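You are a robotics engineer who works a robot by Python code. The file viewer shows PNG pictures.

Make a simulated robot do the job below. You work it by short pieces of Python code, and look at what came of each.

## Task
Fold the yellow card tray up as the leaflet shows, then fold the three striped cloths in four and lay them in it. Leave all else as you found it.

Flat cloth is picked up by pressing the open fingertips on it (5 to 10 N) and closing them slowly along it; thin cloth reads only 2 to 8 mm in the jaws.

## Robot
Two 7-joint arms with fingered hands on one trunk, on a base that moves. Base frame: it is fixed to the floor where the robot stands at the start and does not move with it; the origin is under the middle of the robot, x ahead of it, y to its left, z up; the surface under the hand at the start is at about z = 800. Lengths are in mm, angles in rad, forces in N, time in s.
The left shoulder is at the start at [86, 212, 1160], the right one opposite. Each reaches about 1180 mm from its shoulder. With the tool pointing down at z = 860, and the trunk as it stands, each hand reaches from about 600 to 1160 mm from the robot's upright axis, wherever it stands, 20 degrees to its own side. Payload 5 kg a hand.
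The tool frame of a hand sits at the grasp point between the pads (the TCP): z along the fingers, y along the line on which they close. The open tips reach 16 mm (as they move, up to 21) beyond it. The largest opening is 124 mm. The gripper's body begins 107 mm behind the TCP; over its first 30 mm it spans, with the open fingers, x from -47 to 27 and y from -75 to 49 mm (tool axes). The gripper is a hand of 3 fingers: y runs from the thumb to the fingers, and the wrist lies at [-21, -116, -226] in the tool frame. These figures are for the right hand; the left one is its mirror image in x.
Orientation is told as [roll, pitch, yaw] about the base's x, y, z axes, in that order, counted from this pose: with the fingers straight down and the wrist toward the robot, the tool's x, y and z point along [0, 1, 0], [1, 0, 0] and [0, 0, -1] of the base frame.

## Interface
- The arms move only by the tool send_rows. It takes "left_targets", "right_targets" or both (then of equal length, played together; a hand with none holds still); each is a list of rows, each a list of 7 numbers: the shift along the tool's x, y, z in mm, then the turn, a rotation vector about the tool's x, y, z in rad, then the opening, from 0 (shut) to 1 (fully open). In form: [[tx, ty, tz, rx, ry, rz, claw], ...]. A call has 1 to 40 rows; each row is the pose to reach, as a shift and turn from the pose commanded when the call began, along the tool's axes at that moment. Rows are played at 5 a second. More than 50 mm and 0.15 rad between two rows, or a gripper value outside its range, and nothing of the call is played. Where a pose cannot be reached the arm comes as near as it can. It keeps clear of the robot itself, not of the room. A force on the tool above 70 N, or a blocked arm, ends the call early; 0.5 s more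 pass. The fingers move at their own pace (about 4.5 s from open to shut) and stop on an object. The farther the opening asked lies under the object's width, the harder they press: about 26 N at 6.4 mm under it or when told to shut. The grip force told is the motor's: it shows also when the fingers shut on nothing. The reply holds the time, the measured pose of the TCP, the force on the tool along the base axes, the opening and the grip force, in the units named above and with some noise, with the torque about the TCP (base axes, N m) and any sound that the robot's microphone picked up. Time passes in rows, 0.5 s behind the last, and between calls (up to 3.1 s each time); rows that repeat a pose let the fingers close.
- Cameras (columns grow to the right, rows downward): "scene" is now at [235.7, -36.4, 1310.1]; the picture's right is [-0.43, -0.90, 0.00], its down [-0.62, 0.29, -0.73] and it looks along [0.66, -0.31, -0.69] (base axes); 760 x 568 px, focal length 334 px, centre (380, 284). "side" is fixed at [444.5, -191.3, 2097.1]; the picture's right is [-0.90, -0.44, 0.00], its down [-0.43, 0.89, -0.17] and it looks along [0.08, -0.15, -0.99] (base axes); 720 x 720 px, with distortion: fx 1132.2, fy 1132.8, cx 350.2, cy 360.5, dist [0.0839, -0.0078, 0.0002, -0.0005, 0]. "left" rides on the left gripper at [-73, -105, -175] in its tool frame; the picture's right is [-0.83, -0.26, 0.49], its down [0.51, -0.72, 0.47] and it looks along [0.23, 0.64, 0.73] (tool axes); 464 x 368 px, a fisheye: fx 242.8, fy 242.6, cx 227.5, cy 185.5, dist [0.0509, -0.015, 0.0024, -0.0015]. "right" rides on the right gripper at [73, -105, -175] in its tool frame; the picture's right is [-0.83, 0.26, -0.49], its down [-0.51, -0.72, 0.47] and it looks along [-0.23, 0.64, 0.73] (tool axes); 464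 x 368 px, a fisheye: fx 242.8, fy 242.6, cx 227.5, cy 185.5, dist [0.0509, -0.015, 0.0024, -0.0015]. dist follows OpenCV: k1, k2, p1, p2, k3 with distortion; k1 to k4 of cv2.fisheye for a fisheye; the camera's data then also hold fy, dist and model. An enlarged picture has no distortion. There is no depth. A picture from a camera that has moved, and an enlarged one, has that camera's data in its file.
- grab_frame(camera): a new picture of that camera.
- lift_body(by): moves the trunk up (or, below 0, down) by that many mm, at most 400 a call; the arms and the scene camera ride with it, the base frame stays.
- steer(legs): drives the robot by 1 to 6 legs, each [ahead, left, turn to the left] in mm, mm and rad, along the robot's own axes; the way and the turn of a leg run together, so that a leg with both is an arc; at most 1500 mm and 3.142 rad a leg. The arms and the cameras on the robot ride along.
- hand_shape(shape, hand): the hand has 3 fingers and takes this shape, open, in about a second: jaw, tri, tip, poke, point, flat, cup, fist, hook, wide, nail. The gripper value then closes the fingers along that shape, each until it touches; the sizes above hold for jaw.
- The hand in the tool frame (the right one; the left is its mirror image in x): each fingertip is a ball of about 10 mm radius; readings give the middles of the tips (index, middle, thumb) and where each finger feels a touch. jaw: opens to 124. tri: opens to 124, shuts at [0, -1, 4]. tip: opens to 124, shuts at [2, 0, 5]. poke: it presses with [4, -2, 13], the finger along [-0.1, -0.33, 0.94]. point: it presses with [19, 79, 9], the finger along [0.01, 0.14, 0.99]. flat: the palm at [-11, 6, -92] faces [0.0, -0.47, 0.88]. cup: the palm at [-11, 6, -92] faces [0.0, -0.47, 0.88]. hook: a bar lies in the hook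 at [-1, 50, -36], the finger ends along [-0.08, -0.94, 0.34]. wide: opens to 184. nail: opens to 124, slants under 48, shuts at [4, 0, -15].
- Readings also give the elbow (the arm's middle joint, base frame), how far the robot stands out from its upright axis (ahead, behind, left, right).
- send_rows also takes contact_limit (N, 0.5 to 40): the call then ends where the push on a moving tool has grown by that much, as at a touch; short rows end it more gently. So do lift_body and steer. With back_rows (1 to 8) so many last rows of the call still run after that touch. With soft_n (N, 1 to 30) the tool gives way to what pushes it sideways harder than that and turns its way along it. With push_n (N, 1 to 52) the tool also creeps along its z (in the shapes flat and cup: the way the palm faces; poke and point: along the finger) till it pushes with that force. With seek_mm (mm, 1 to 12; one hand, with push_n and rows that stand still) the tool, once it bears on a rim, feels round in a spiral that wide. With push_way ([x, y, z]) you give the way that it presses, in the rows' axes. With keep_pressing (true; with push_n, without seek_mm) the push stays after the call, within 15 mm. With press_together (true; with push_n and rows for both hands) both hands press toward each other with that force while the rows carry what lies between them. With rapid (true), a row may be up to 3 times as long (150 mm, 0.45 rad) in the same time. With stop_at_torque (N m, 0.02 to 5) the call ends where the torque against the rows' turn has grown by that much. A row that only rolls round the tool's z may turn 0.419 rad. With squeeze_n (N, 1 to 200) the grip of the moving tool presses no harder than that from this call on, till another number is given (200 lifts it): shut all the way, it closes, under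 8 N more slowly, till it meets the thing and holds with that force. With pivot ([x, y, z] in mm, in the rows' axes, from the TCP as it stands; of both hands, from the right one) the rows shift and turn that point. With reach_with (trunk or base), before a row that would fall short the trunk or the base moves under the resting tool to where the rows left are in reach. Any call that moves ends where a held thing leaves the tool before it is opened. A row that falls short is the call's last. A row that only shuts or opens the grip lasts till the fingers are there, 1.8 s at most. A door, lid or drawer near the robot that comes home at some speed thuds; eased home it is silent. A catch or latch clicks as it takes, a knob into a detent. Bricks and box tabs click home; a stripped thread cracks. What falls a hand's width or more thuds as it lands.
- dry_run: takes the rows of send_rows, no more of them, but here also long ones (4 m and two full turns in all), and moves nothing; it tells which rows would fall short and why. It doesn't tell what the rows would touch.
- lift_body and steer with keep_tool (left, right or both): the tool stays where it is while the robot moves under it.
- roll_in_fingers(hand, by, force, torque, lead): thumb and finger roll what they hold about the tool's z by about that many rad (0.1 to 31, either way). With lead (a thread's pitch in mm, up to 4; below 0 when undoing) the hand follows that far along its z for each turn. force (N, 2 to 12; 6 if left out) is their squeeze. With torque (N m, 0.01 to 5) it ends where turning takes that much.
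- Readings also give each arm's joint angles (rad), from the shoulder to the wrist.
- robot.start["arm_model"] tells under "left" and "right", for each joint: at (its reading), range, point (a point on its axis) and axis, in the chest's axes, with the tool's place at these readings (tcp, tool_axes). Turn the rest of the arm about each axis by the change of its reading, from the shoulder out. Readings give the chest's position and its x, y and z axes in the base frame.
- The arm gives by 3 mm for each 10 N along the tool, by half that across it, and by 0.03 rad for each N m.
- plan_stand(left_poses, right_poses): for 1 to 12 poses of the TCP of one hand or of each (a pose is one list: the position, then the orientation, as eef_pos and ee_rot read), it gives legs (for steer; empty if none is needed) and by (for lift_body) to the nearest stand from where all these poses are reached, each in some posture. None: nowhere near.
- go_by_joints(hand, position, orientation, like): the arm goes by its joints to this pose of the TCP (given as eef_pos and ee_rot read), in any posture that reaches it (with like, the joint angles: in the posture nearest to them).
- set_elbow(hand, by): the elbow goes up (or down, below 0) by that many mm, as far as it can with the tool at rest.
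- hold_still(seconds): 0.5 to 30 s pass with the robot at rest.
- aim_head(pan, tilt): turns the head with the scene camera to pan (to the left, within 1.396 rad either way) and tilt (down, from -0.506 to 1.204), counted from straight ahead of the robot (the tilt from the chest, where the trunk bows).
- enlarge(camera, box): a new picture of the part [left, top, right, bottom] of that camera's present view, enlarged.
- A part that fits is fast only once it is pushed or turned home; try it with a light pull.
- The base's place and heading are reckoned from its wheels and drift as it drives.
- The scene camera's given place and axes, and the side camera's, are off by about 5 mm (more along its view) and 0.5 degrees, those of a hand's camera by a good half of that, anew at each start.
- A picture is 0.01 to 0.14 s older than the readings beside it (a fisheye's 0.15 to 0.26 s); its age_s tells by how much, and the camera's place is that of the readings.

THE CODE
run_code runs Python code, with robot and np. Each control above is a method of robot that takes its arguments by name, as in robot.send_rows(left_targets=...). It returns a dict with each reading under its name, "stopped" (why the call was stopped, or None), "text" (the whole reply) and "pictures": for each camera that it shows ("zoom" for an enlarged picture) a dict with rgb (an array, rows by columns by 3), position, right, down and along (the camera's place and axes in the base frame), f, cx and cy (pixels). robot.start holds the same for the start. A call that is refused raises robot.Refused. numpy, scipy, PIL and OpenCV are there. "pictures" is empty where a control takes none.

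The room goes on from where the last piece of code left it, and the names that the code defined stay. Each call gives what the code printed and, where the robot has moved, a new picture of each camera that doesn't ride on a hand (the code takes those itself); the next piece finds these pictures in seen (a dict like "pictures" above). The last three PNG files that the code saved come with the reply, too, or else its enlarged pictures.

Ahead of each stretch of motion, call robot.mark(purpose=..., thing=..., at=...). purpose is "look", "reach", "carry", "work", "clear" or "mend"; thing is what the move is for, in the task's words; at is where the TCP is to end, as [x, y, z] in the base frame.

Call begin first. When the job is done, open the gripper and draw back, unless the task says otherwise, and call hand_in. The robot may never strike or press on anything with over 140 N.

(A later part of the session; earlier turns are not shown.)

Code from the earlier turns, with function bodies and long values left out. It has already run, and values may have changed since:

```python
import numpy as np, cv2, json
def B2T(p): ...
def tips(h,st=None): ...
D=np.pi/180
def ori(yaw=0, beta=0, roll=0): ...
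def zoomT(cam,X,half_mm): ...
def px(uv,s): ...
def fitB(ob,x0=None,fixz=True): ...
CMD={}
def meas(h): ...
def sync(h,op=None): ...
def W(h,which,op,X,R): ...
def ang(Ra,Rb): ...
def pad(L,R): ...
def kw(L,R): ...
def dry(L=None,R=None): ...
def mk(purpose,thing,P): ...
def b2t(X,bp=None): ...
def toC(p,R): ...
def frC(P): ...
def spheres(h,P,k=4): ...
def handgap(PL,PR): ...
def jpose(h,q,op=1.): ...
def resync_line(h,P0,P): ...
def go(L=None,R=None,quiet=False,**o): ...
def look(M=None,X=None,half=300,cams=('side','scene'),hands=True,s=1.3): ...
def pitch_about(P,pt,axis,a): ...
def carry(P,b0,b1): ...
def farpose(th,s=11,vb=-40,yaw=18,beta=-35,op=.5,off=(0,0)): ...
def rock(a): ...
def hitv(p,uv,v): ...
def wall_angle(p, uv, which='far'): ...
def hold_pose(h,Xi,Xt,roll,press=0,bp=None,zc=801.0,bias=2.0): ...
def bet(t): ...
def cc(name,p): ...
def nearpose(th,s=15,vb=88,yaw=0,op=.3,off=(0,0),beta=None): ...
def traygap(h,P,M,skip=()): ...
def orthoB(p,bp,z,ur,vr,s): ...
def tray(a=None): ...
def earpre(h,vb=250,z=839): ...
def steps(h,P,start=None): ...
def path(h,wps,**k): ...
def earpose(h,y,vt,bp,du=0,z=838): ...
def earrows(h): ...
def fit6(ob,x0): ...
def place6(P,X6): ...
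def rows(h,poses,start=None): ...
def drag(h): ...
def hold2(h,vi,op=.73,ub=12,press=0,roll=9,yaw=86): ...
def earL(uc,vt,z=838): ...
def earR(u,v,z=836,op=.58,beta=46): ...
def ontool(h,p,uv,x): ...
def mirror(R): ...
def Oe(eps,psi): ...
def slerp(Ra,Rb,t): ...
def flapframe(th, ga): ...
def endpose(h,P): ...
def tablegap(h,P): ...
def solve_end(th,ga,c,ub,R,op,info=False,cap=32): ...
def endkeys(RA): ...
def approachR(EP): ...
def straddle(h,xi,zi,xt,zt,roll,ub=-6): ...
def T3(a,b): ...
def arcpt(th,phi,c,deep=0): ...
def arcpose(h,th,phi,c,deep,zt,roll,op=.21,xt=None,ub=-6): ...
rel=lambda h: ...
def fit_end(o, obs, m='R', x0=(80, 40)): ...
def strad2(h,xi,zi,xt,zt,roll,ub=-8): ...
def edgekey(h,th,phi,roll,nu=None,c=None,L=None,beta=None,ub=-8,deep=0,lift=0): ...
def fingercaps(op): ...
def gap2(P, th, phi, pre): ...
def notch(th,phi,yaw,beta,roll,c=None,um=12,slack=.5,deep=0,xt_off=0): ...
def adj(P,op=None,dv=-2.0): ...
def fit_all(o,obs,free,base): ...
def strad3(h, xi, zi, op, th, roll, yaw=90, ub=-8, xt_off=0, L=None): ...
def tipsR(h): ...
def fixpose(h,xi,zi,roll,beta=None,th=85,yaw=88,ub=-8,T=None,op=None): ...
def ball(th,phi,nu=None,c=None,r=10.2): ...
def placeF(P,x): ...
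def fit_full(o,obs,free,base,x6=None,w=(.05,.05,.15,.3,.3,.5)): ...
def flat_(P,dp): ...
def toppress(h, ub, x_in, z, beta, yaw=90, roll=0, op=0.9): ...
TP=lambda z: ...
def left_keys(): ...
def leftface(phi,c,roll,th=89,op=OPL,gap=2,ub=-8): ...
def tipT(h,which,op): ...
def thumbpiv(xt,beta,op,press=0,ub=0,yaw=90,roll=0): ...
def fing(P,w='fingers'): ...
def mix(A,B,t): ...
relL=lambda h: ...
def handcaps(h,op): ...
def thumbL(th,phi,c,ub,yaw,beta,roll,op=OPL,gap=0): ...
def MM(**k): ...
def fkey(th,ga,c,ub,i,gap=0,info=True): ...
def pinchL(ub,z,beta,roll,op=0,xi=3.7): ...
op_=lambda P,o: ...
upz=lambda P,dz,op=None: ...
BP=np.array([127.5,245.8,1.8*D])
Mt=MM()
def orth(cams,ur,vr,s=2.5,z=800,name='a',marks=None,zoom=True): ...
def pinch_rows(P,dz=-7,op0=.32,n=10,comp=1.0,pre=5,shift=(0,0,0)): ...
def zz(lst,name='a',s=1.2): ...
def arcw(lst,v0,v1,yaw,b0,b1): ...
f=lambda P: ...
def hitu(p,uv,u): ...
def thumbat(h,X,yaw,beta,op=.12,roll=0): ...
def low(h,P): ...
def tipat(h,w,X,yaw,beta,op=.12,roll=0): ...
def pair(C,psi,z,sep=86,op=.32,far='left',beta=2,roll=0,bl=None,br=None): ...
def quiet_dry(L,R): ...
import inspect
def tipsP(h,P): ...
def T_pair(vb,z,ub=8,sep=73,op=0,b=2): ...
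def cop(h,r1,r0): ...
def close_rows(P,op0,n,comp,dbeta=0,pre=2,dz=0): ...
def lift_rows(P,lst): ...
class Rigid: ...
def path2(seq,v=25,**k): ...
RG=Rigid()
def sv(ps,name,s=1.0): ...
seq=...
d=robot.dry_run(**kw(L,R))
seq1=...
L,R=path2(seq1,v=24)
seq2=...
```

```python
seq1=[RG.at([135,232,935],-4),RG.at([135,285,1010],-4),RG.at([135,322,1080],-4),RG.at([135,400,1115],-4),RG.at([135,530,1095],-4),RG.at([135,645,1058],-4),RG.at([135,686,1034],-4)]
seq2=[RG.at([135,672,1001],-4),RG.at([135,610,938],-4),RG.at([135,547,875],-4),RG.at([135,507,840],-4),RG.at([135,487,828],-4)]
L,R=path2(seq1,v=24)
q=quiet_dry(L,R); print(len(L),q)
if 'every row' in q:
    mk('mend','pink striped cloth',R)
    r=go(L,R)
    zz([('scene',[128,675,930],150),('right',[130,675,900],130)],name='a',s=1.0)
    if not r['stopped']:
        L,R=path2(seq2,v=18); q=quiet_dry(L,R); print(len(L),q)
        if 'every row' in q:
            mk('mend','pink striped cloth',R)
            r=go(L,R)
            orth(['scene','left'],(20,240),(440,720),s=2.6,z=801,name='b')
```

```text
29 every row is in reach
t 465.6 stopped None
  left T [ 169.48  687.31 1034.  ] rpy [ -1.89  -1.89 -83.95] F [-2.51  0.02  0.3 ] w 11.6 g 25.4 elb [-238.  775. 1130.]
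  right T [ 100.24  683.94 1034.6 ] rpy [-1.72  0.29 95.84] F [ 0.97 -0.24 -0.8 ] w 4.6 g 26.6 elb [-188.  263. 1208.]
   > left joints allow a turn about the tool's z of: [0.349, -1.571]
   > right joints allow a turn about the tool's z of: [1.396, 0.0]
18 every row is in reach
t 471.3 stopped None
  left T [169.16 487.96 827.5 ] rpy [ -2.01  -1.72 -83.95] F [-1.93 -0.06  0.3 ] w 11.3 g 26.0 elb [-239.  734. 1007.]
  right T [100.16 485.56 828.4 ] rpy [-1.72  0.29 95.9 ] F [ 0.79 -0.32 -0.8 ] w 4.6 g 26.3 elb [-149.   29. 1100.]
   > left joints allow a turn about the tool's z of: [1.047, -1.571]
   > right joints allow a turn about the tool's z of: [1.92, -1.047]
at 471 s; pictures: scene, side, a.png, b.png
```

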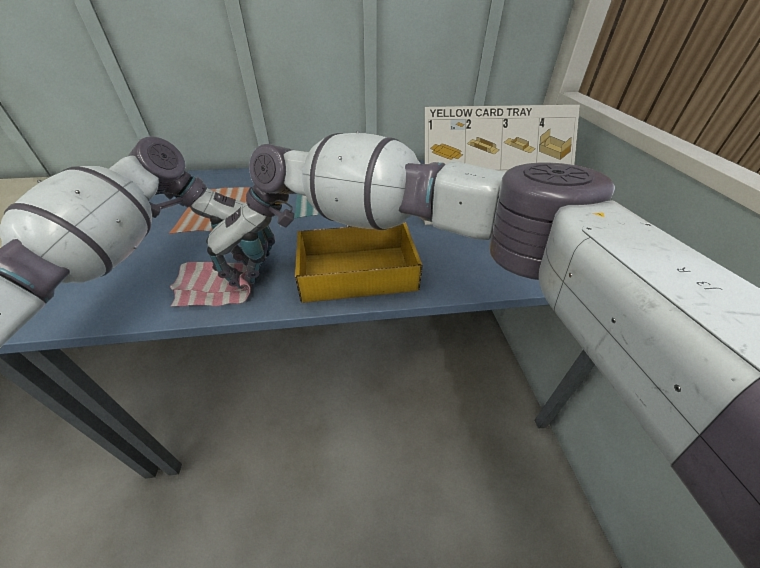

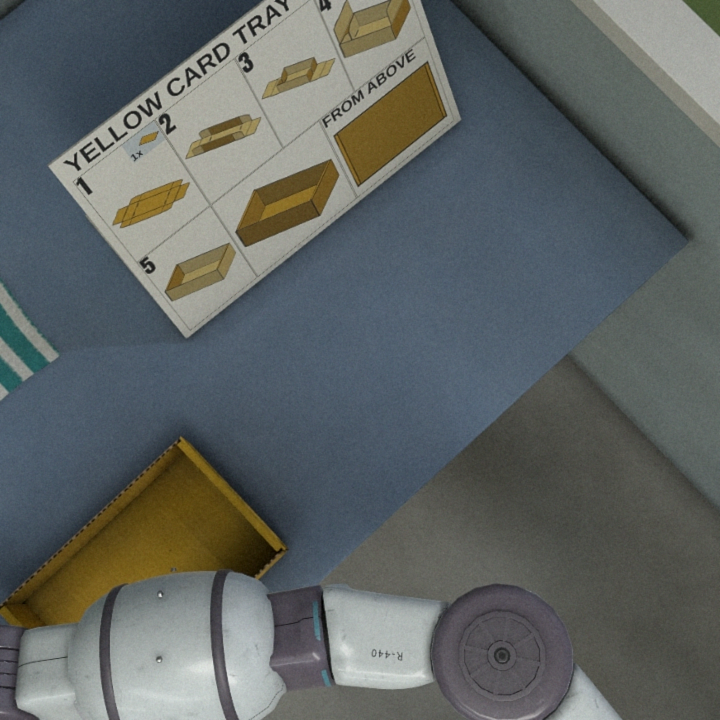

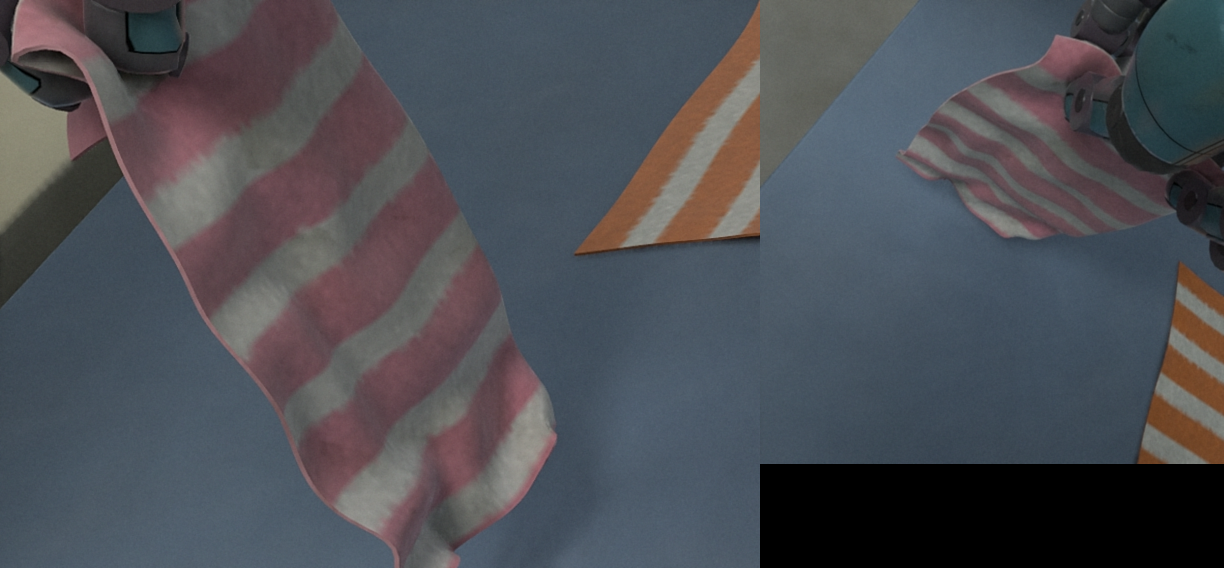

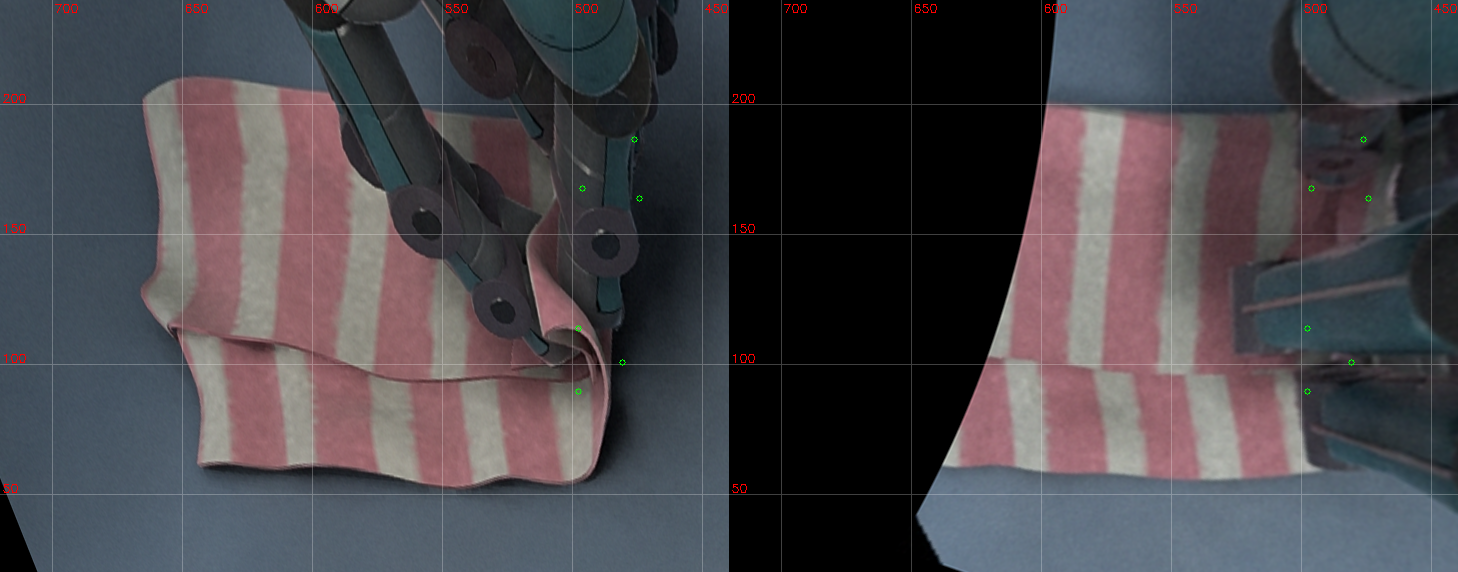

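```python
seq=[RG.at([135,485,828],-4,.14),RG.at([135,481,831],-4,.22),RG.at([135,478,836],-4,.30),RG.at([135,478,845],-4,.38),RG.at([135,482,860],-4,.46),RG.at([135,495,875],-4,.54),RG.at([135,515,882],-4,.62)]
L=[s[0] for s in seq]; R=[s[1] for s in seq]
print(min(handgap(a,b) for a,b in zip(L,R)),min(traygap('left',a,Mt) for a in L),min(traygap('right',a,Mt) for a in R))
mk('clear','pink striped cloth',R)
r=go(L,R)
orth(['scene','left','right'],(20,240),(420,700),s=2.2,z=801,name='b')
zz([('scene',[128,500,810],100),('right',[130,480,810],100)],name='a',s=1.0)
```

```text
(np.float64(13.9), 'palm', 'palm') (31.6, 'middle0', 'L') (38.1, 'thumb1', 'Ltop')
t 473.7 stopped None
  left T [168.38 516.77 882.1 ] rpy [ -1.89  -1.83 -83.84] F [-0.37 -0.16  0.1 ] w 73.7 g 0.0 elb [-240.  750. 1034.]
  right T [ 99.91 514.16 882.2 ] rpy [-1.72  0.29 95.9 ] F [-0.74 -0.31 -0.3 ] w 74.8 g 0.0 elb [-146.   52. 1129.]
   > left joints allow a turn about the tool's z of: [1.047, -1.571]
   > right joints allow a turn about the tool's z of: [1.745, -0.873]
at 474 s; pictures: scene, side, b.png, a.png
```

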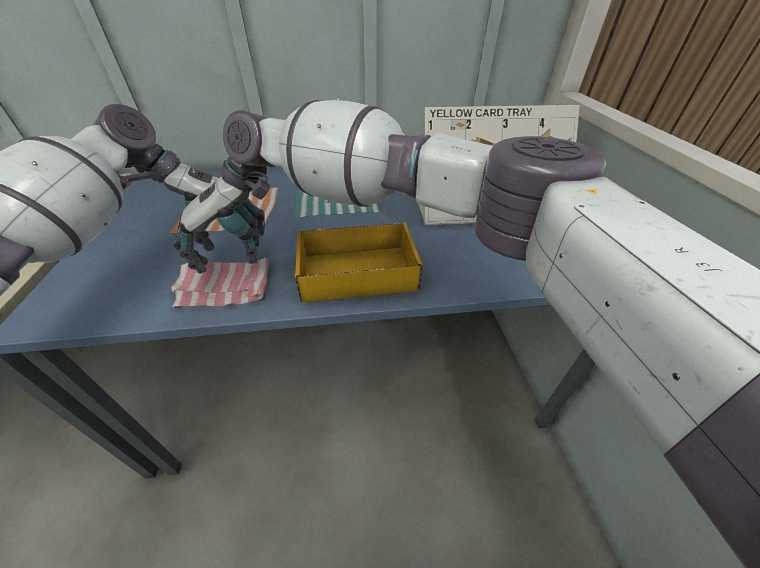

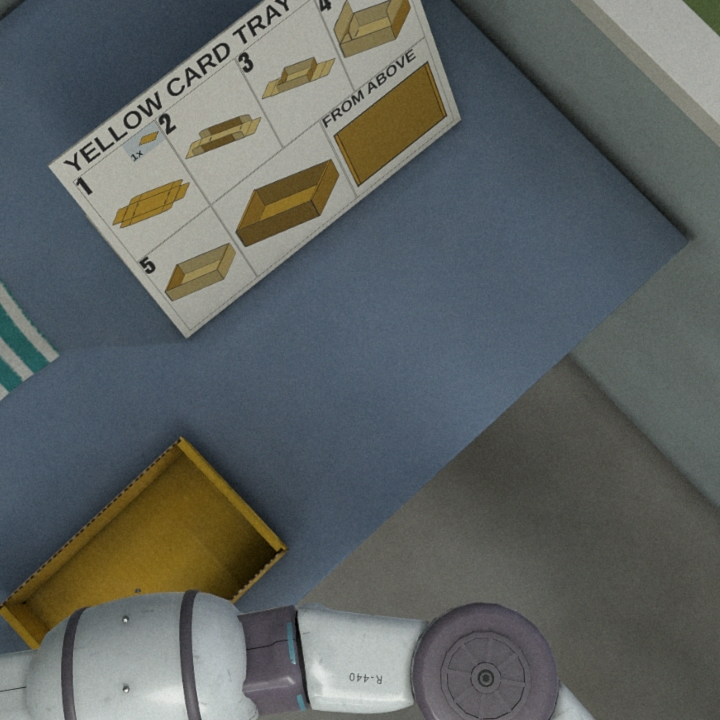

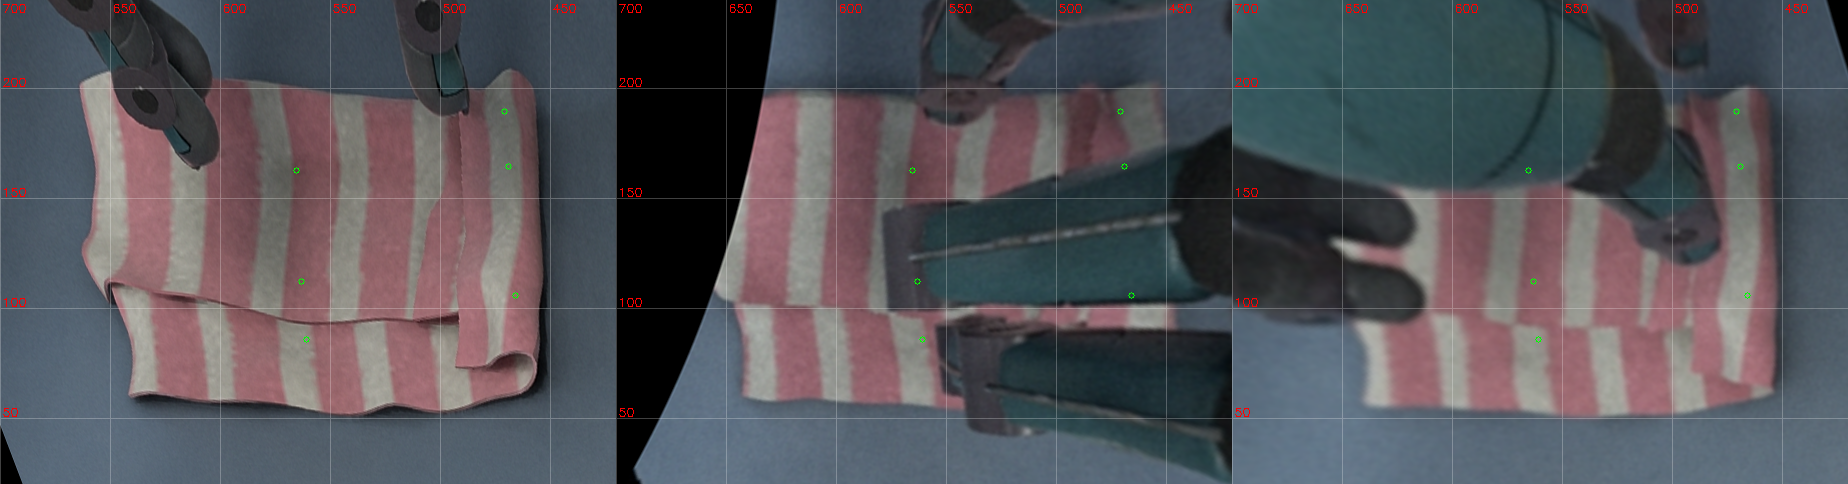

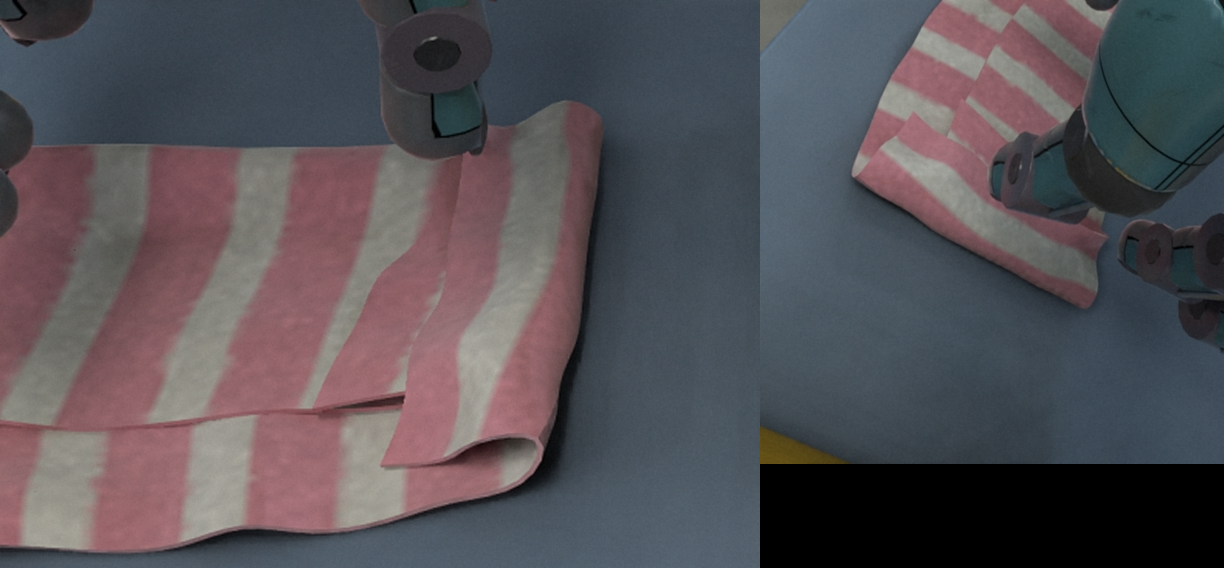

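```python
from scipy.optimize import brentq
def level(h,yaw,roll,op,d=0.0):
    # beta at which the lowest finger is d mm higher than the thumb
    def f(b):
        R=ori(yaw,b,roll); z=[(R@tipT(h,w,op))[2] for w in('index','middle','thumb')]
        return min(z[:2])-z[2]-d
    return brentq(f,-20,20)
op=.68
bR=level('right',83,-14,op); bL=level('left',-94,0,op); print(bR,bL)
PRp=tipat('right','thumb',[60,531,818],83,bR,op,-14)
PLd=tipat('left','thumb',[163,634,820],-94,bL,op,0)
PLe=(PLd[0]+[-44,3,0],PLd[1],op)
print(tipsP('right',PRp),tipsP('left',PLd),handgap(PLd,PRp),handgap(PLe,PRp))
L=path('left',[upz(PLd,30),PLd],v=20); R=path('right',[upz(PRp,30),PRp],n=len(L))
print(len(L),len(R),min(handgap(a,b) for a,b in zip(*pad(L,R))),quiet_dry(L+[PLe],R+[PRp]))
```

```text
1.8011015880604353 0.6613301467563125
[array([ 64.6, 635.2, 818. ]), array([ 88. , 632.9, 823.9]), array([ 60., 531., 818.])] [array([147.1, 530.9, 820. ]), array([171.2, 528.5, 820. ]), array([163., 634., 820.])] (np.float64(52.5), 'thumb2', 'middle1') (np.float64(8.7), 'thumb2', 'middle1')
7 7 (np.float64(21.8), 'palm', 'palm') every row is in reach
at 474 s; pictures: scene, side
```

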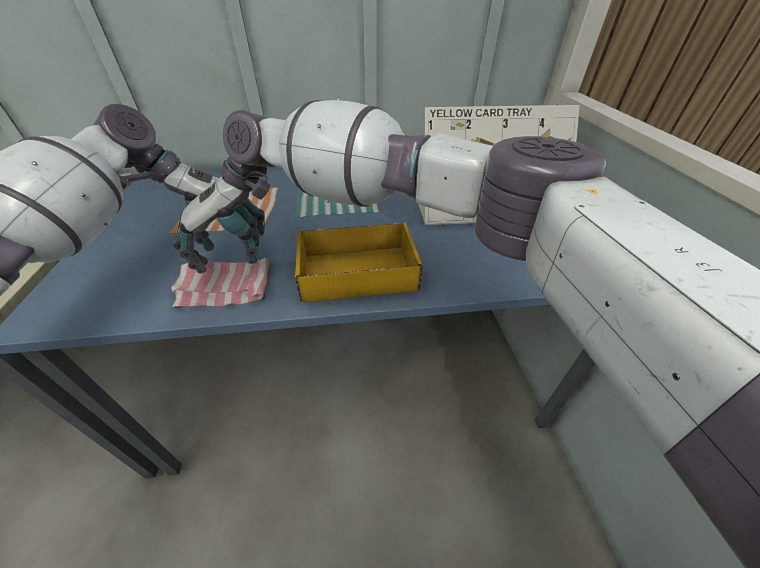

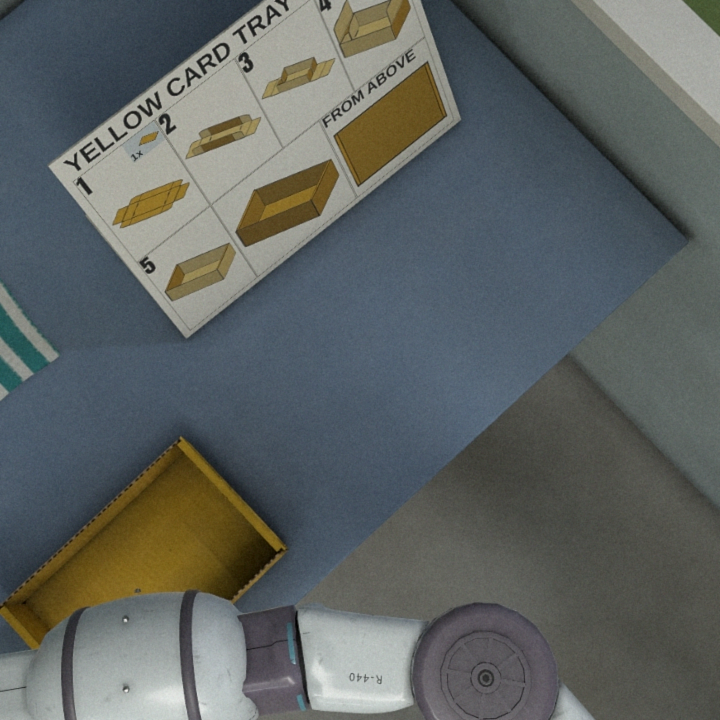

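```python
PRp=tipat('right','thumb',[60,523,818],83,bR,op,-14)
PLd=tipat('left','thumb',[163,634,819],-94,bL,op,0)
L=path('left',[upz(PLd,30),PLd],v=18); R=path('right',[upz(PRp,30),PRp],n=len(L))
mk('mend','pink striped cloth',R)
r=go(L,R,quiet=True)
def press_rows(P,dz=-7,n=5): return [upz(P,dz*.6)]+[upz(P,dz)]*(n-1)
if not r['stopped']:
    r2=go(press_rows(CMD['left'],-7),press_rows(CMD['right'],-7),push_n=6)
    for h in('left','right'): print(h,cop(h,r2,r),B2T(tips(h)).round(1).tolist())
    orth(['scene','left','right'],(20,240),(420,700),s=2.2,z=801,name='b')
```

```text
t 477.8 stopped None
  left T [158.18 581.13 815.7 ] rpy [  0.11  -0.34 -94.15] F [-0.03 -0.45  6.2 ] w 83.5 g 0.1 elb [-250.  754. 1014.]
  right T [ 65.98 575.24 815.5 ] rpy [-13.81  -1.49  82.72] F [-1.39  0.71  6.  ] w 82.9 g 0.2 elb [-144.   62. 1145.]
   > left_mean force: [-0.21, -0.22, 6.13]
   > right_mean force: [-1.68, 1.17, 6.32]
   > right_touch: [-, -, [3.8, -59.9, 15.0]]
   > left joints allow a turn about the tool's z of: [1.571, -1.396]
   > right joints allow a turn about the tool's z of: [0.0, -1.571]
left (array([ 0.4,  0.3, -6.1]), np.float64(9.6), np.float64(-33.8)) [[145.4, 531.1, 811.1], [170.2, 529.6, 811.0], [161.8, 634.1, 812.4]]
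right (array([-0.7,  1. , -6.8]), np.float64(6.3), np.float64(-56.8)) [[64.4, 627.3, 810.0], [89.4, 624.6, 815.7], [59.7, 522.5, 811.3]]
at 478 s; pictures: scene, side, b.png
```

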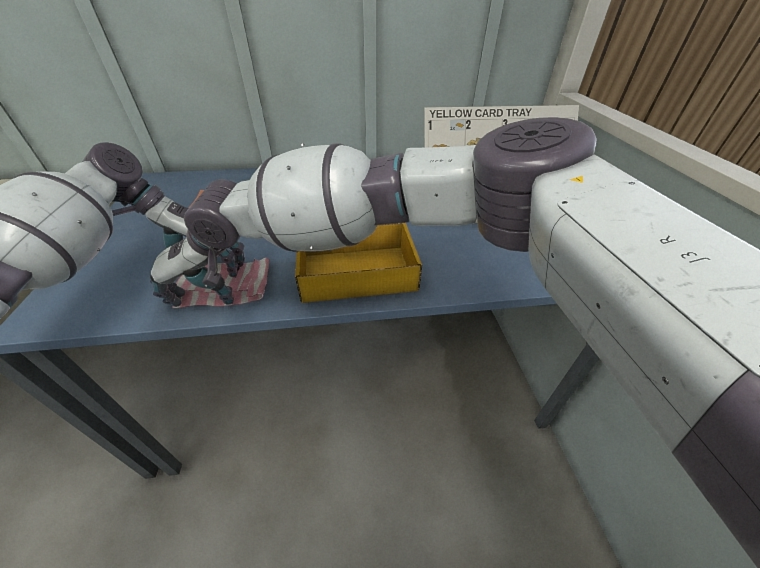

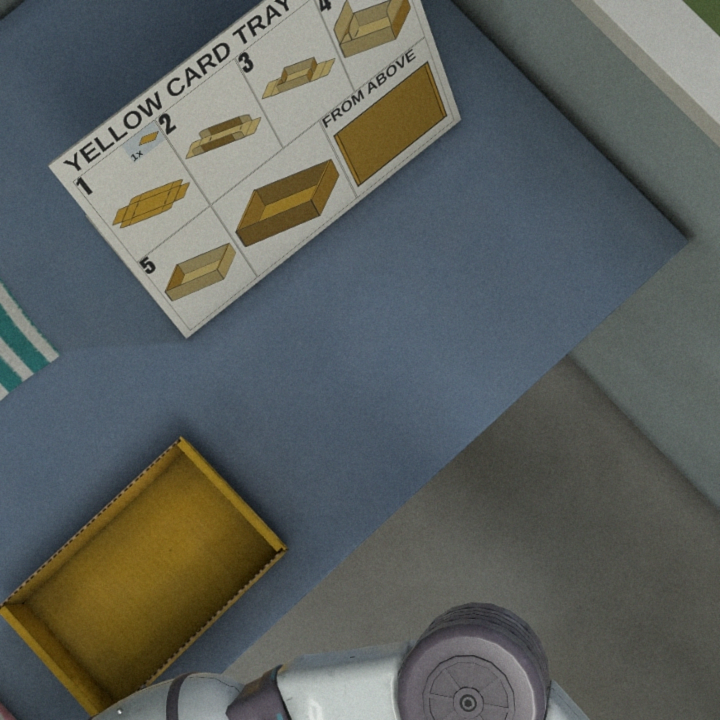

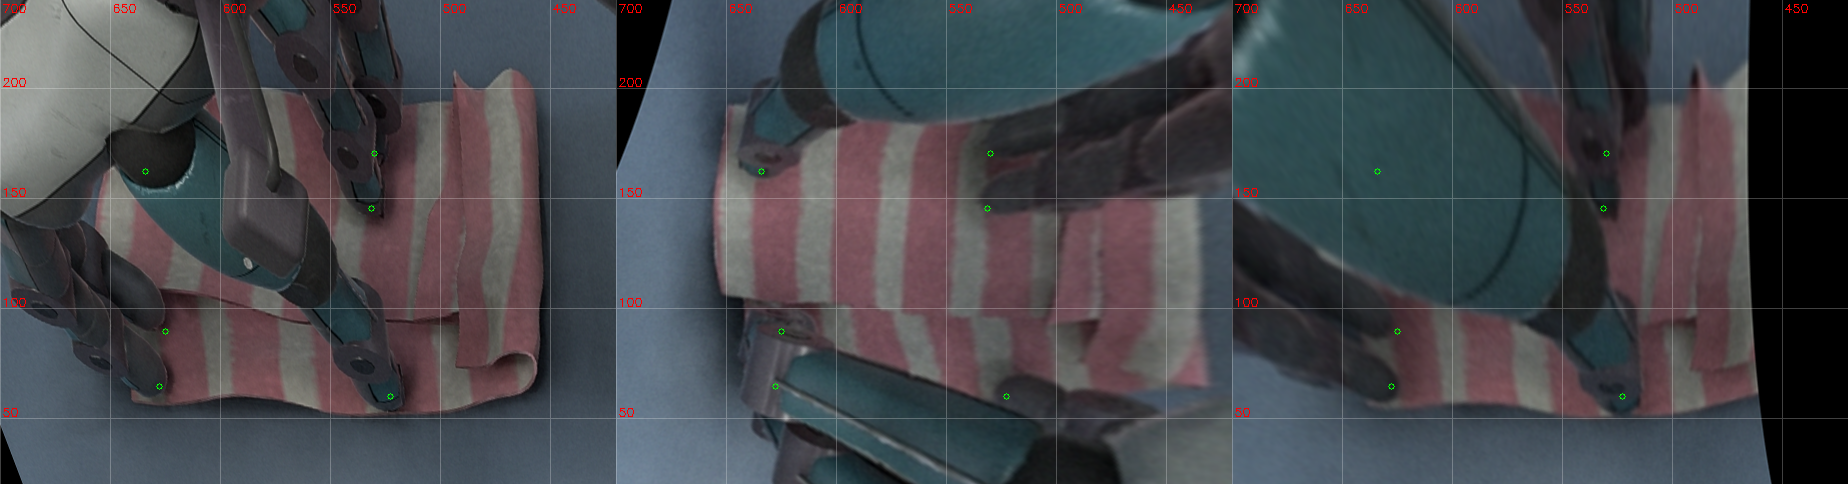

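```python
from scipy.spatial.transform import Rotation as Rot
def tilt(P,dbeta,dz=0):
    p,R,o=P; y=R[:,1].copy(); y[2]=0; y/=np.linalg.norm(y); x=np.cross(y,[0,0,1.])
    return (p+[0,0,dz],Rot.from_rotvec(x*dbeta*D).as_matrix()@R,o)
PL_=op_(tilt(CMD['left'],-.45,-.3),op); PR_=op_(tilt(CMD['right'],-1.0,-.8),op)
L=[PL_]+[(PL_[0]+np.array([-44,3,0])*i/9,PL_[1],op) for i in range(1,10)]; R=[PR_]*10
mk('mend','pink striped cloth',L)
r3=go(L,R,push_n=6)
for h in('left','right'): print(h,cop(h,r3,r),B2T(tips(h)).round(1).tolist())
orth(['scene','left','right'],(20,240),(420,700),s=2.2,z=801,name='b')
```

```text
t 480.3 stopped None
  left T [114.92 583.64 815.9 ] rpy [  0.23   0.17 -94.27] F [ 1.19 -0.25  5.3 ] w 60.9 g 1.6 elb [-285.  792. 1000.]
  right T [ 65.97 575.78 815.8 ] rpy [-13.92  -0.97  82.72] F [-2.57 -0.34  7.3 ] w 77.4 g 13.1 elb [-145.   65. 1146.]
   > right_touch: [[12.3, 52.4, 16.7], -, [4.4, -52.3, 16.3]]
   > left joints allow a turn about the tool's z of: [1.745, -1.396]
   > right joints allow a turn about the tool's z of: [1.571, -1.571]
left (array([ 1.7,  0.1, -5.3]), np.float64(-7.8), np.float64(-34.9)) [[103.0, 544.7, 811.0], [128.1, 542.3, 810.3], [119.2, 624.7, 811.8]]
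right (array([-0.5,  0.1, -7.9]), np.float64(4.3), np.float64(-10.5)) [[66.0, 623.2, 810.4], [88.5, 621.5, 816.6], [62.0, 530.1, 810.8]]
at 481 s; pictures: scene, side, b.png
```

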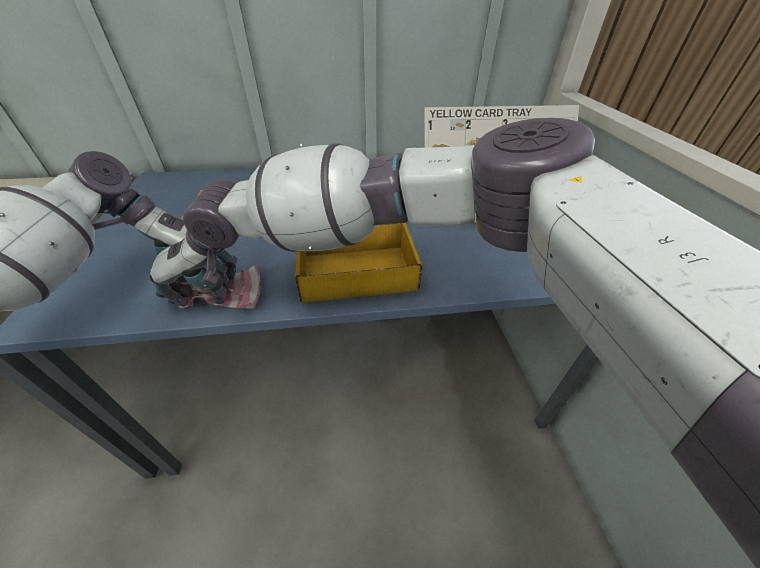

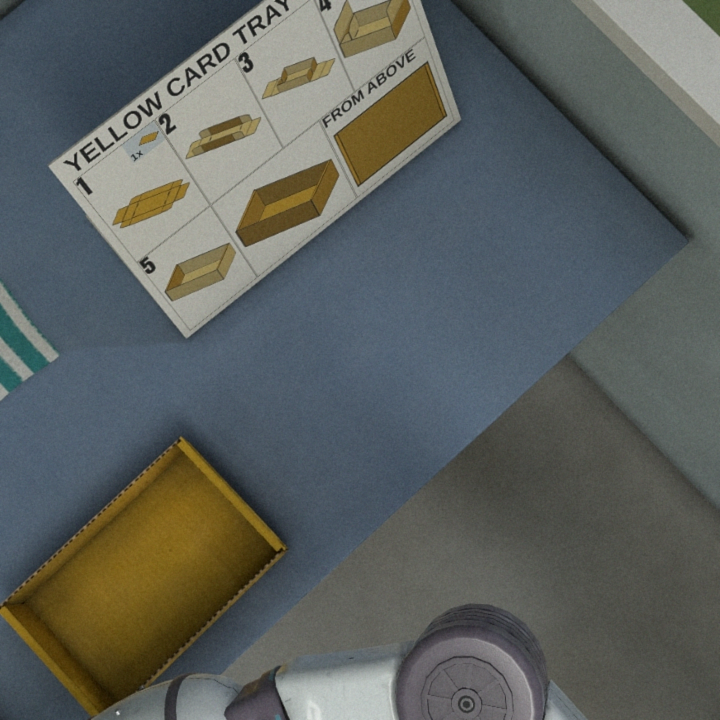

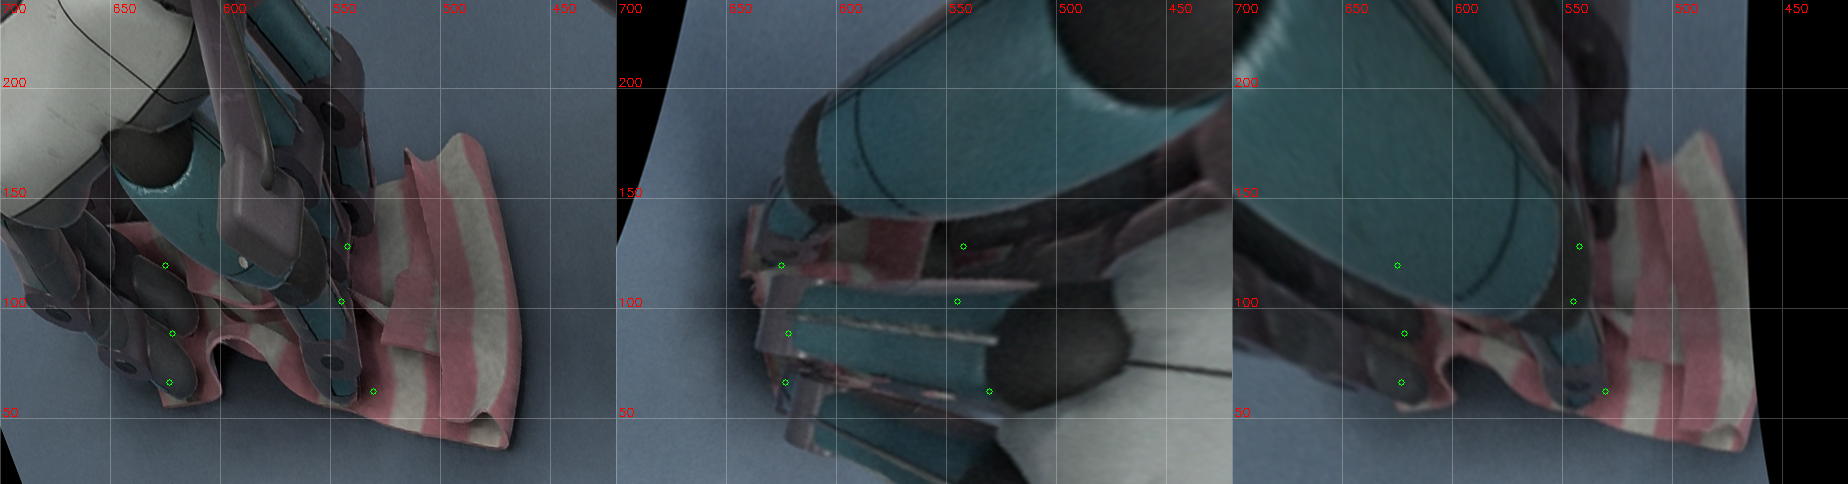

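```python
zz([('scene',[100,560,810],110),('left',[100,580,810],100),('right',[90,560,810],100)],name='a',s=1.0)
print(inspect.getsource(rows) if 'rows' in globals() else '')
print(CMD['left'][2],CMD['right'][2])
```

```text
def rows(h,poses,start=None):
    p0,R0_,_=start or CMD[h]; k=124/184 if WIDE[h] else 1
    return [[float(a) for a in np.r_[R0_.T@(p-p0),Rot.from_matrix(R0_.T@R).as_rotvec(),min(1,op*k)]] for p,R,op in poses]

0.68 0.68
at 481 s; pictures: a.png
```

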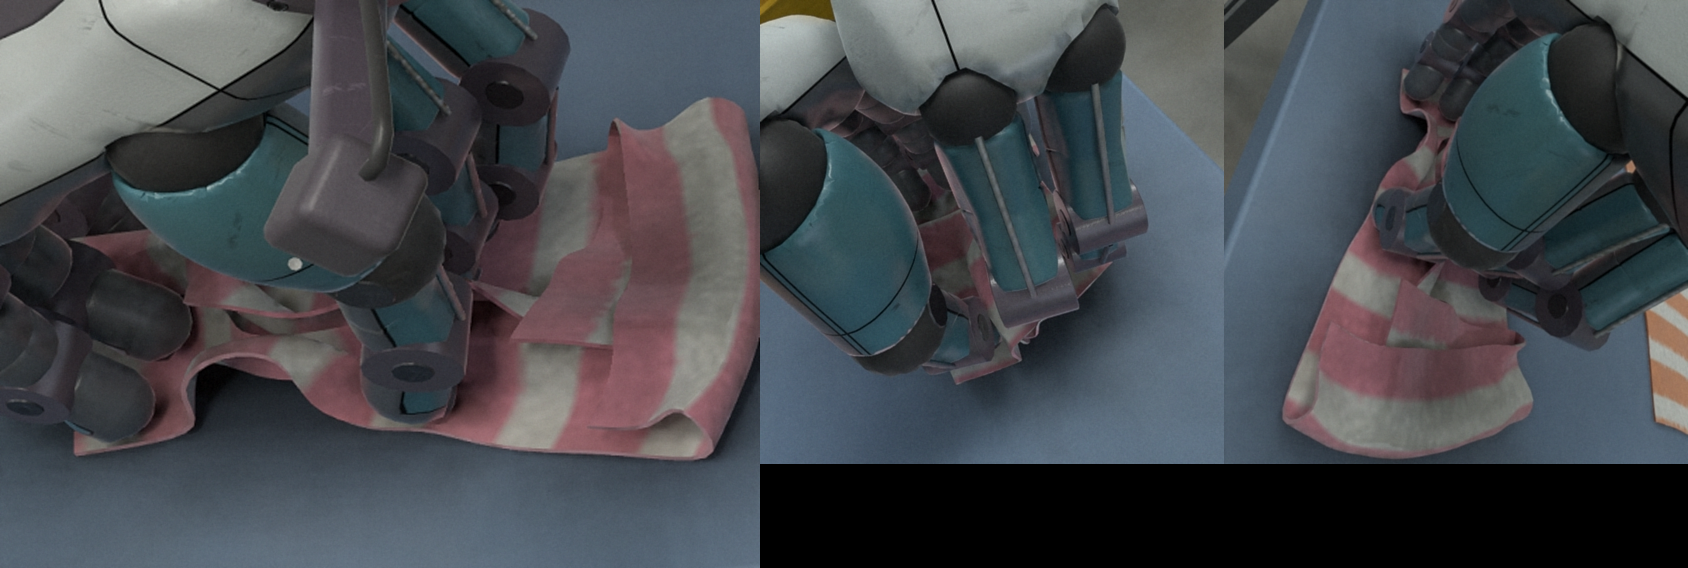

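```python
PL_=CMD['left']; PR_=CMD['right']
L=[(PL_[0]+np.array([44,-3,0])*i/8,PL_[1],.72+.06*i/8) for i in range(1,9)]; R=[op_(PR_,.72+.06*i/8) for i in range(1,9)]
mk('mend','pink striped cloth',L)
r3=go(L,R,push_n=5)
for h in('left','right'): print(h,cop(h,r3,r),B2T(tips(h)).round(1).tolist())
orth(['scene','left','right'],(20,240),(420,700),s=2.2,z=801,name='b')
```

```text
t 483.2 stopped None
  left T [158.67 581.78 814.8 ] rpy [  0.11  -0.29 -94.15] F [-1.85  0.51  4.7 ] w 101.8 g 6.2 elb [-250.  752. 1010.]
  right T [ 65.81 575.39 813.5 ] rpy [-13.87  -0.92  82.83] F [-0.63 -0.05  1.1 ] w 100.6 g 3.3 elb [-144.   64. 1145.]
   > left joints allow a turn about the tool's z of: [1.571, -1.396]
   > right joints allow a turn about the tool's z of: [1.745, -1.571]
left (array([-1.4, -0.4, -4.7]), np.float64(11.9), np.float64(-17.0)) [[146.0, 524.6, 810.6], [171.4, 518.7, 811.1], [165.2, 646.8, 811.4]]
right (array([-0.9,  0.6, -1.4]), np.float64(38.0), np.float64(-45.1)) [[66.9, 639.7, 808.6], [89.9, 630.6, 813.5], [58.6, 509.7, 809.9]]
at 485 s; pictures: scene, side, b.png
```

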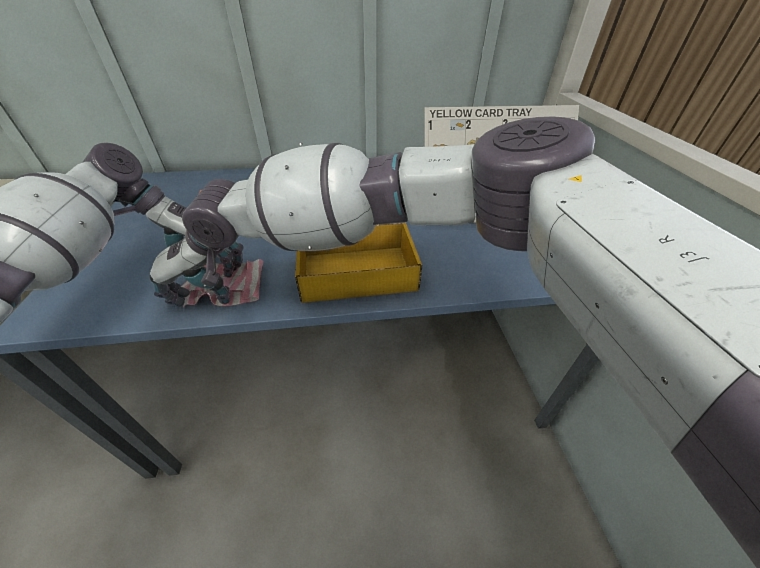

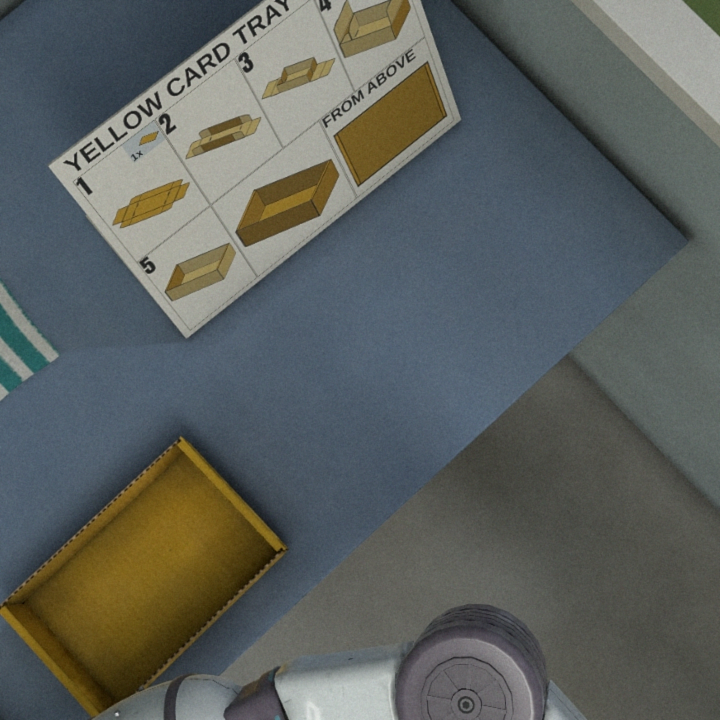

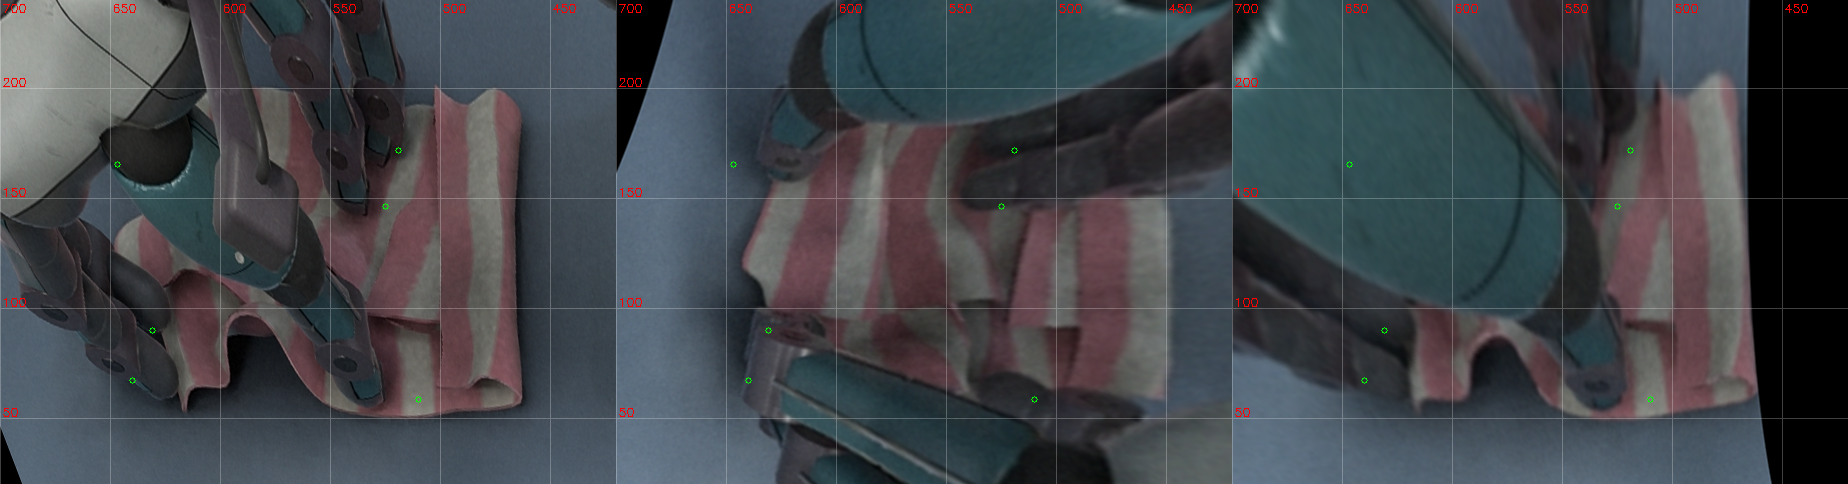

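```python
g=robot.grab_frame(camera='scene'); print(g['text'][:1500])
```

```text
taken
at 485 s; pictures: none, as the robot has not moved
```

```python
print(r3['text'][:900])
zz([('scene',[110,570,810],115),('left',[130,580,810],100),('right',[90,570,810],100)],name='a',s=1.0)
```

```text
t: 483.2
left_eef_pos: [783.8, 202.4, 814.8]
left_ee_rot: [0.002, -0.005, -2.047]
left_ft_force: [-1.5, 1.2, 4.7]
left_wrist_torque: [0.06, -0.15, 0.01]
left_width: 101.8
left_finger_force: 6.2
left_shape: wide
left_fingertips: [[-8.5, 57.9, 4.5], [17.3, 62.0, 4.0], [1.8, -65.3, 3.1]]
left_joint angles: [1.702, 0.627, -0.913, 0.969, 1.707, -1.58, -1.41]
left_elbow: [475.1, 518.9, 1009.9]
right_eef_pos: [695.9, 233.0, 813.5]
right_ee_rot: [-0.242, -0.016, 1.042]
right_ft_force: [-0.6, 0.2, 1.1]
right_wrist_torque: [0.0, -0.16, -0.02]
right_width: 100.6
right_finger_force: 3.3
right_shape: wide
right_fingertips: [[8.2, 63.9, 4.1], [-16.3, 57.8, 5.0], [-0.4, -66.1, 2.7]]
right_joint angles: [2.122, 0.089, -1.827, 1.354, 1.48, -0.627, -0.178]
right_elbow: [302.0, -154.9, 1144.9]
left joints allow a turn about the tool's z of: [1.571, -1.396]
right joints allow a turn about the tool's z of: [
at 485 s; pictures: a.png
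```

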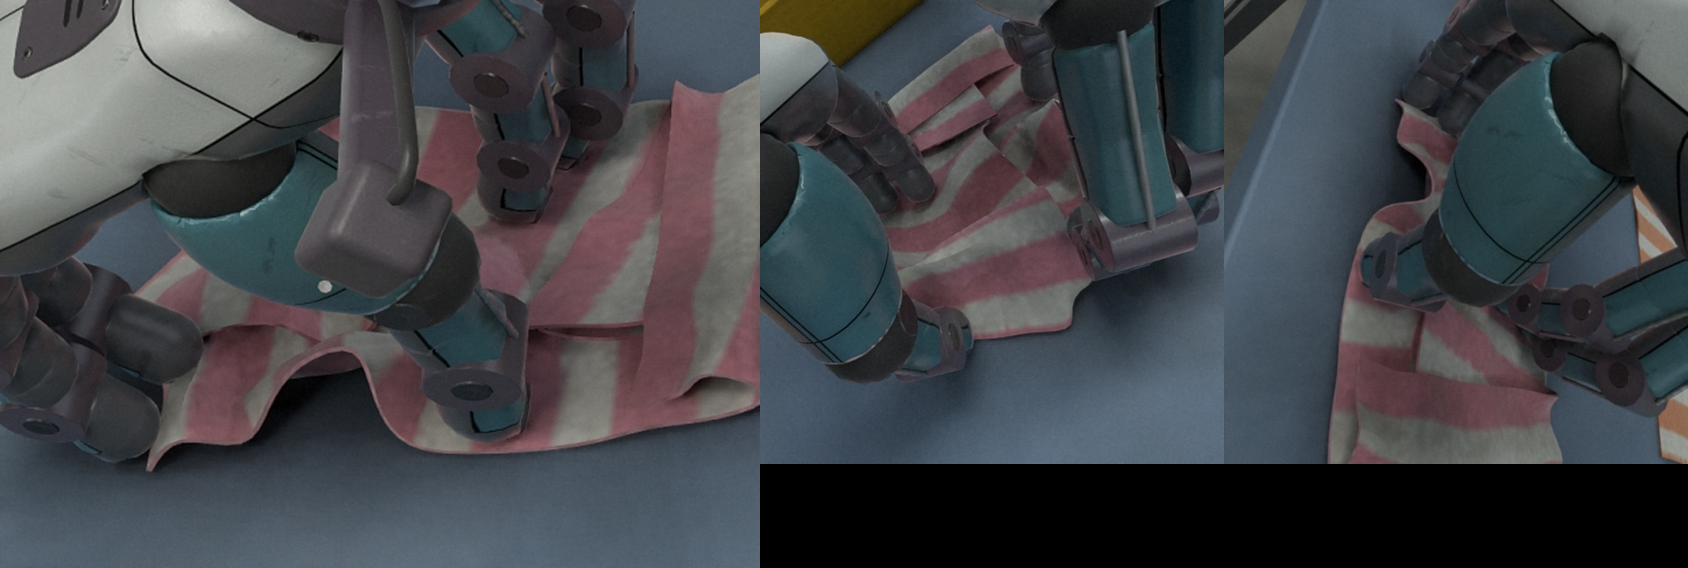

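```python
PL_=CMD['left']; PR_=CMD['right']
L=[upz(PL_,3,.8),upz(PL_,8,.82),upz(PL_,20,.82),upz(PL_,40,.8),upz(PL_,60,.7)]; R=[upz(PR_,3,.8),upz(PR_,8,.82),upz(PR_,20,.82),upz(PR_,40,.8),upz(PR_,60,.7)]
mk('clear','pink striped cloth',L)
r=go(L,R)
sync('left'); sync('right')
orth(['scene','left','right'],(20,240),(420,700),s=2.2,z=801,name='b')
zz([('scene',[120,560,810],125),('left',[130,570,810],110)],name='a',s=1.0)
```

```text
t 486.3 stopped None
  left T [159.14 581.43 871.1 ] rpy [ -0.11  -0.23 -94.15] F [-0.5 -0.1  0. ] w 86.4 g 0.1 elb [-245.  757. 1032.]
  right T [ 66.76 575.46 871.3 ] rpy [-13.92  -0.92  82.72] F [-1.06 -0.56 -0.5 ] w 87.3 g 0.0 elb [-144.   57. 1177.]
   > left joints allow a turn about the tool's z of: [1.571, -1.396]
   > right joints allow a turn about the tool's z of: [1.745, -1.571]
at 486 s; pictures: scene, side, b.png, a.png
```

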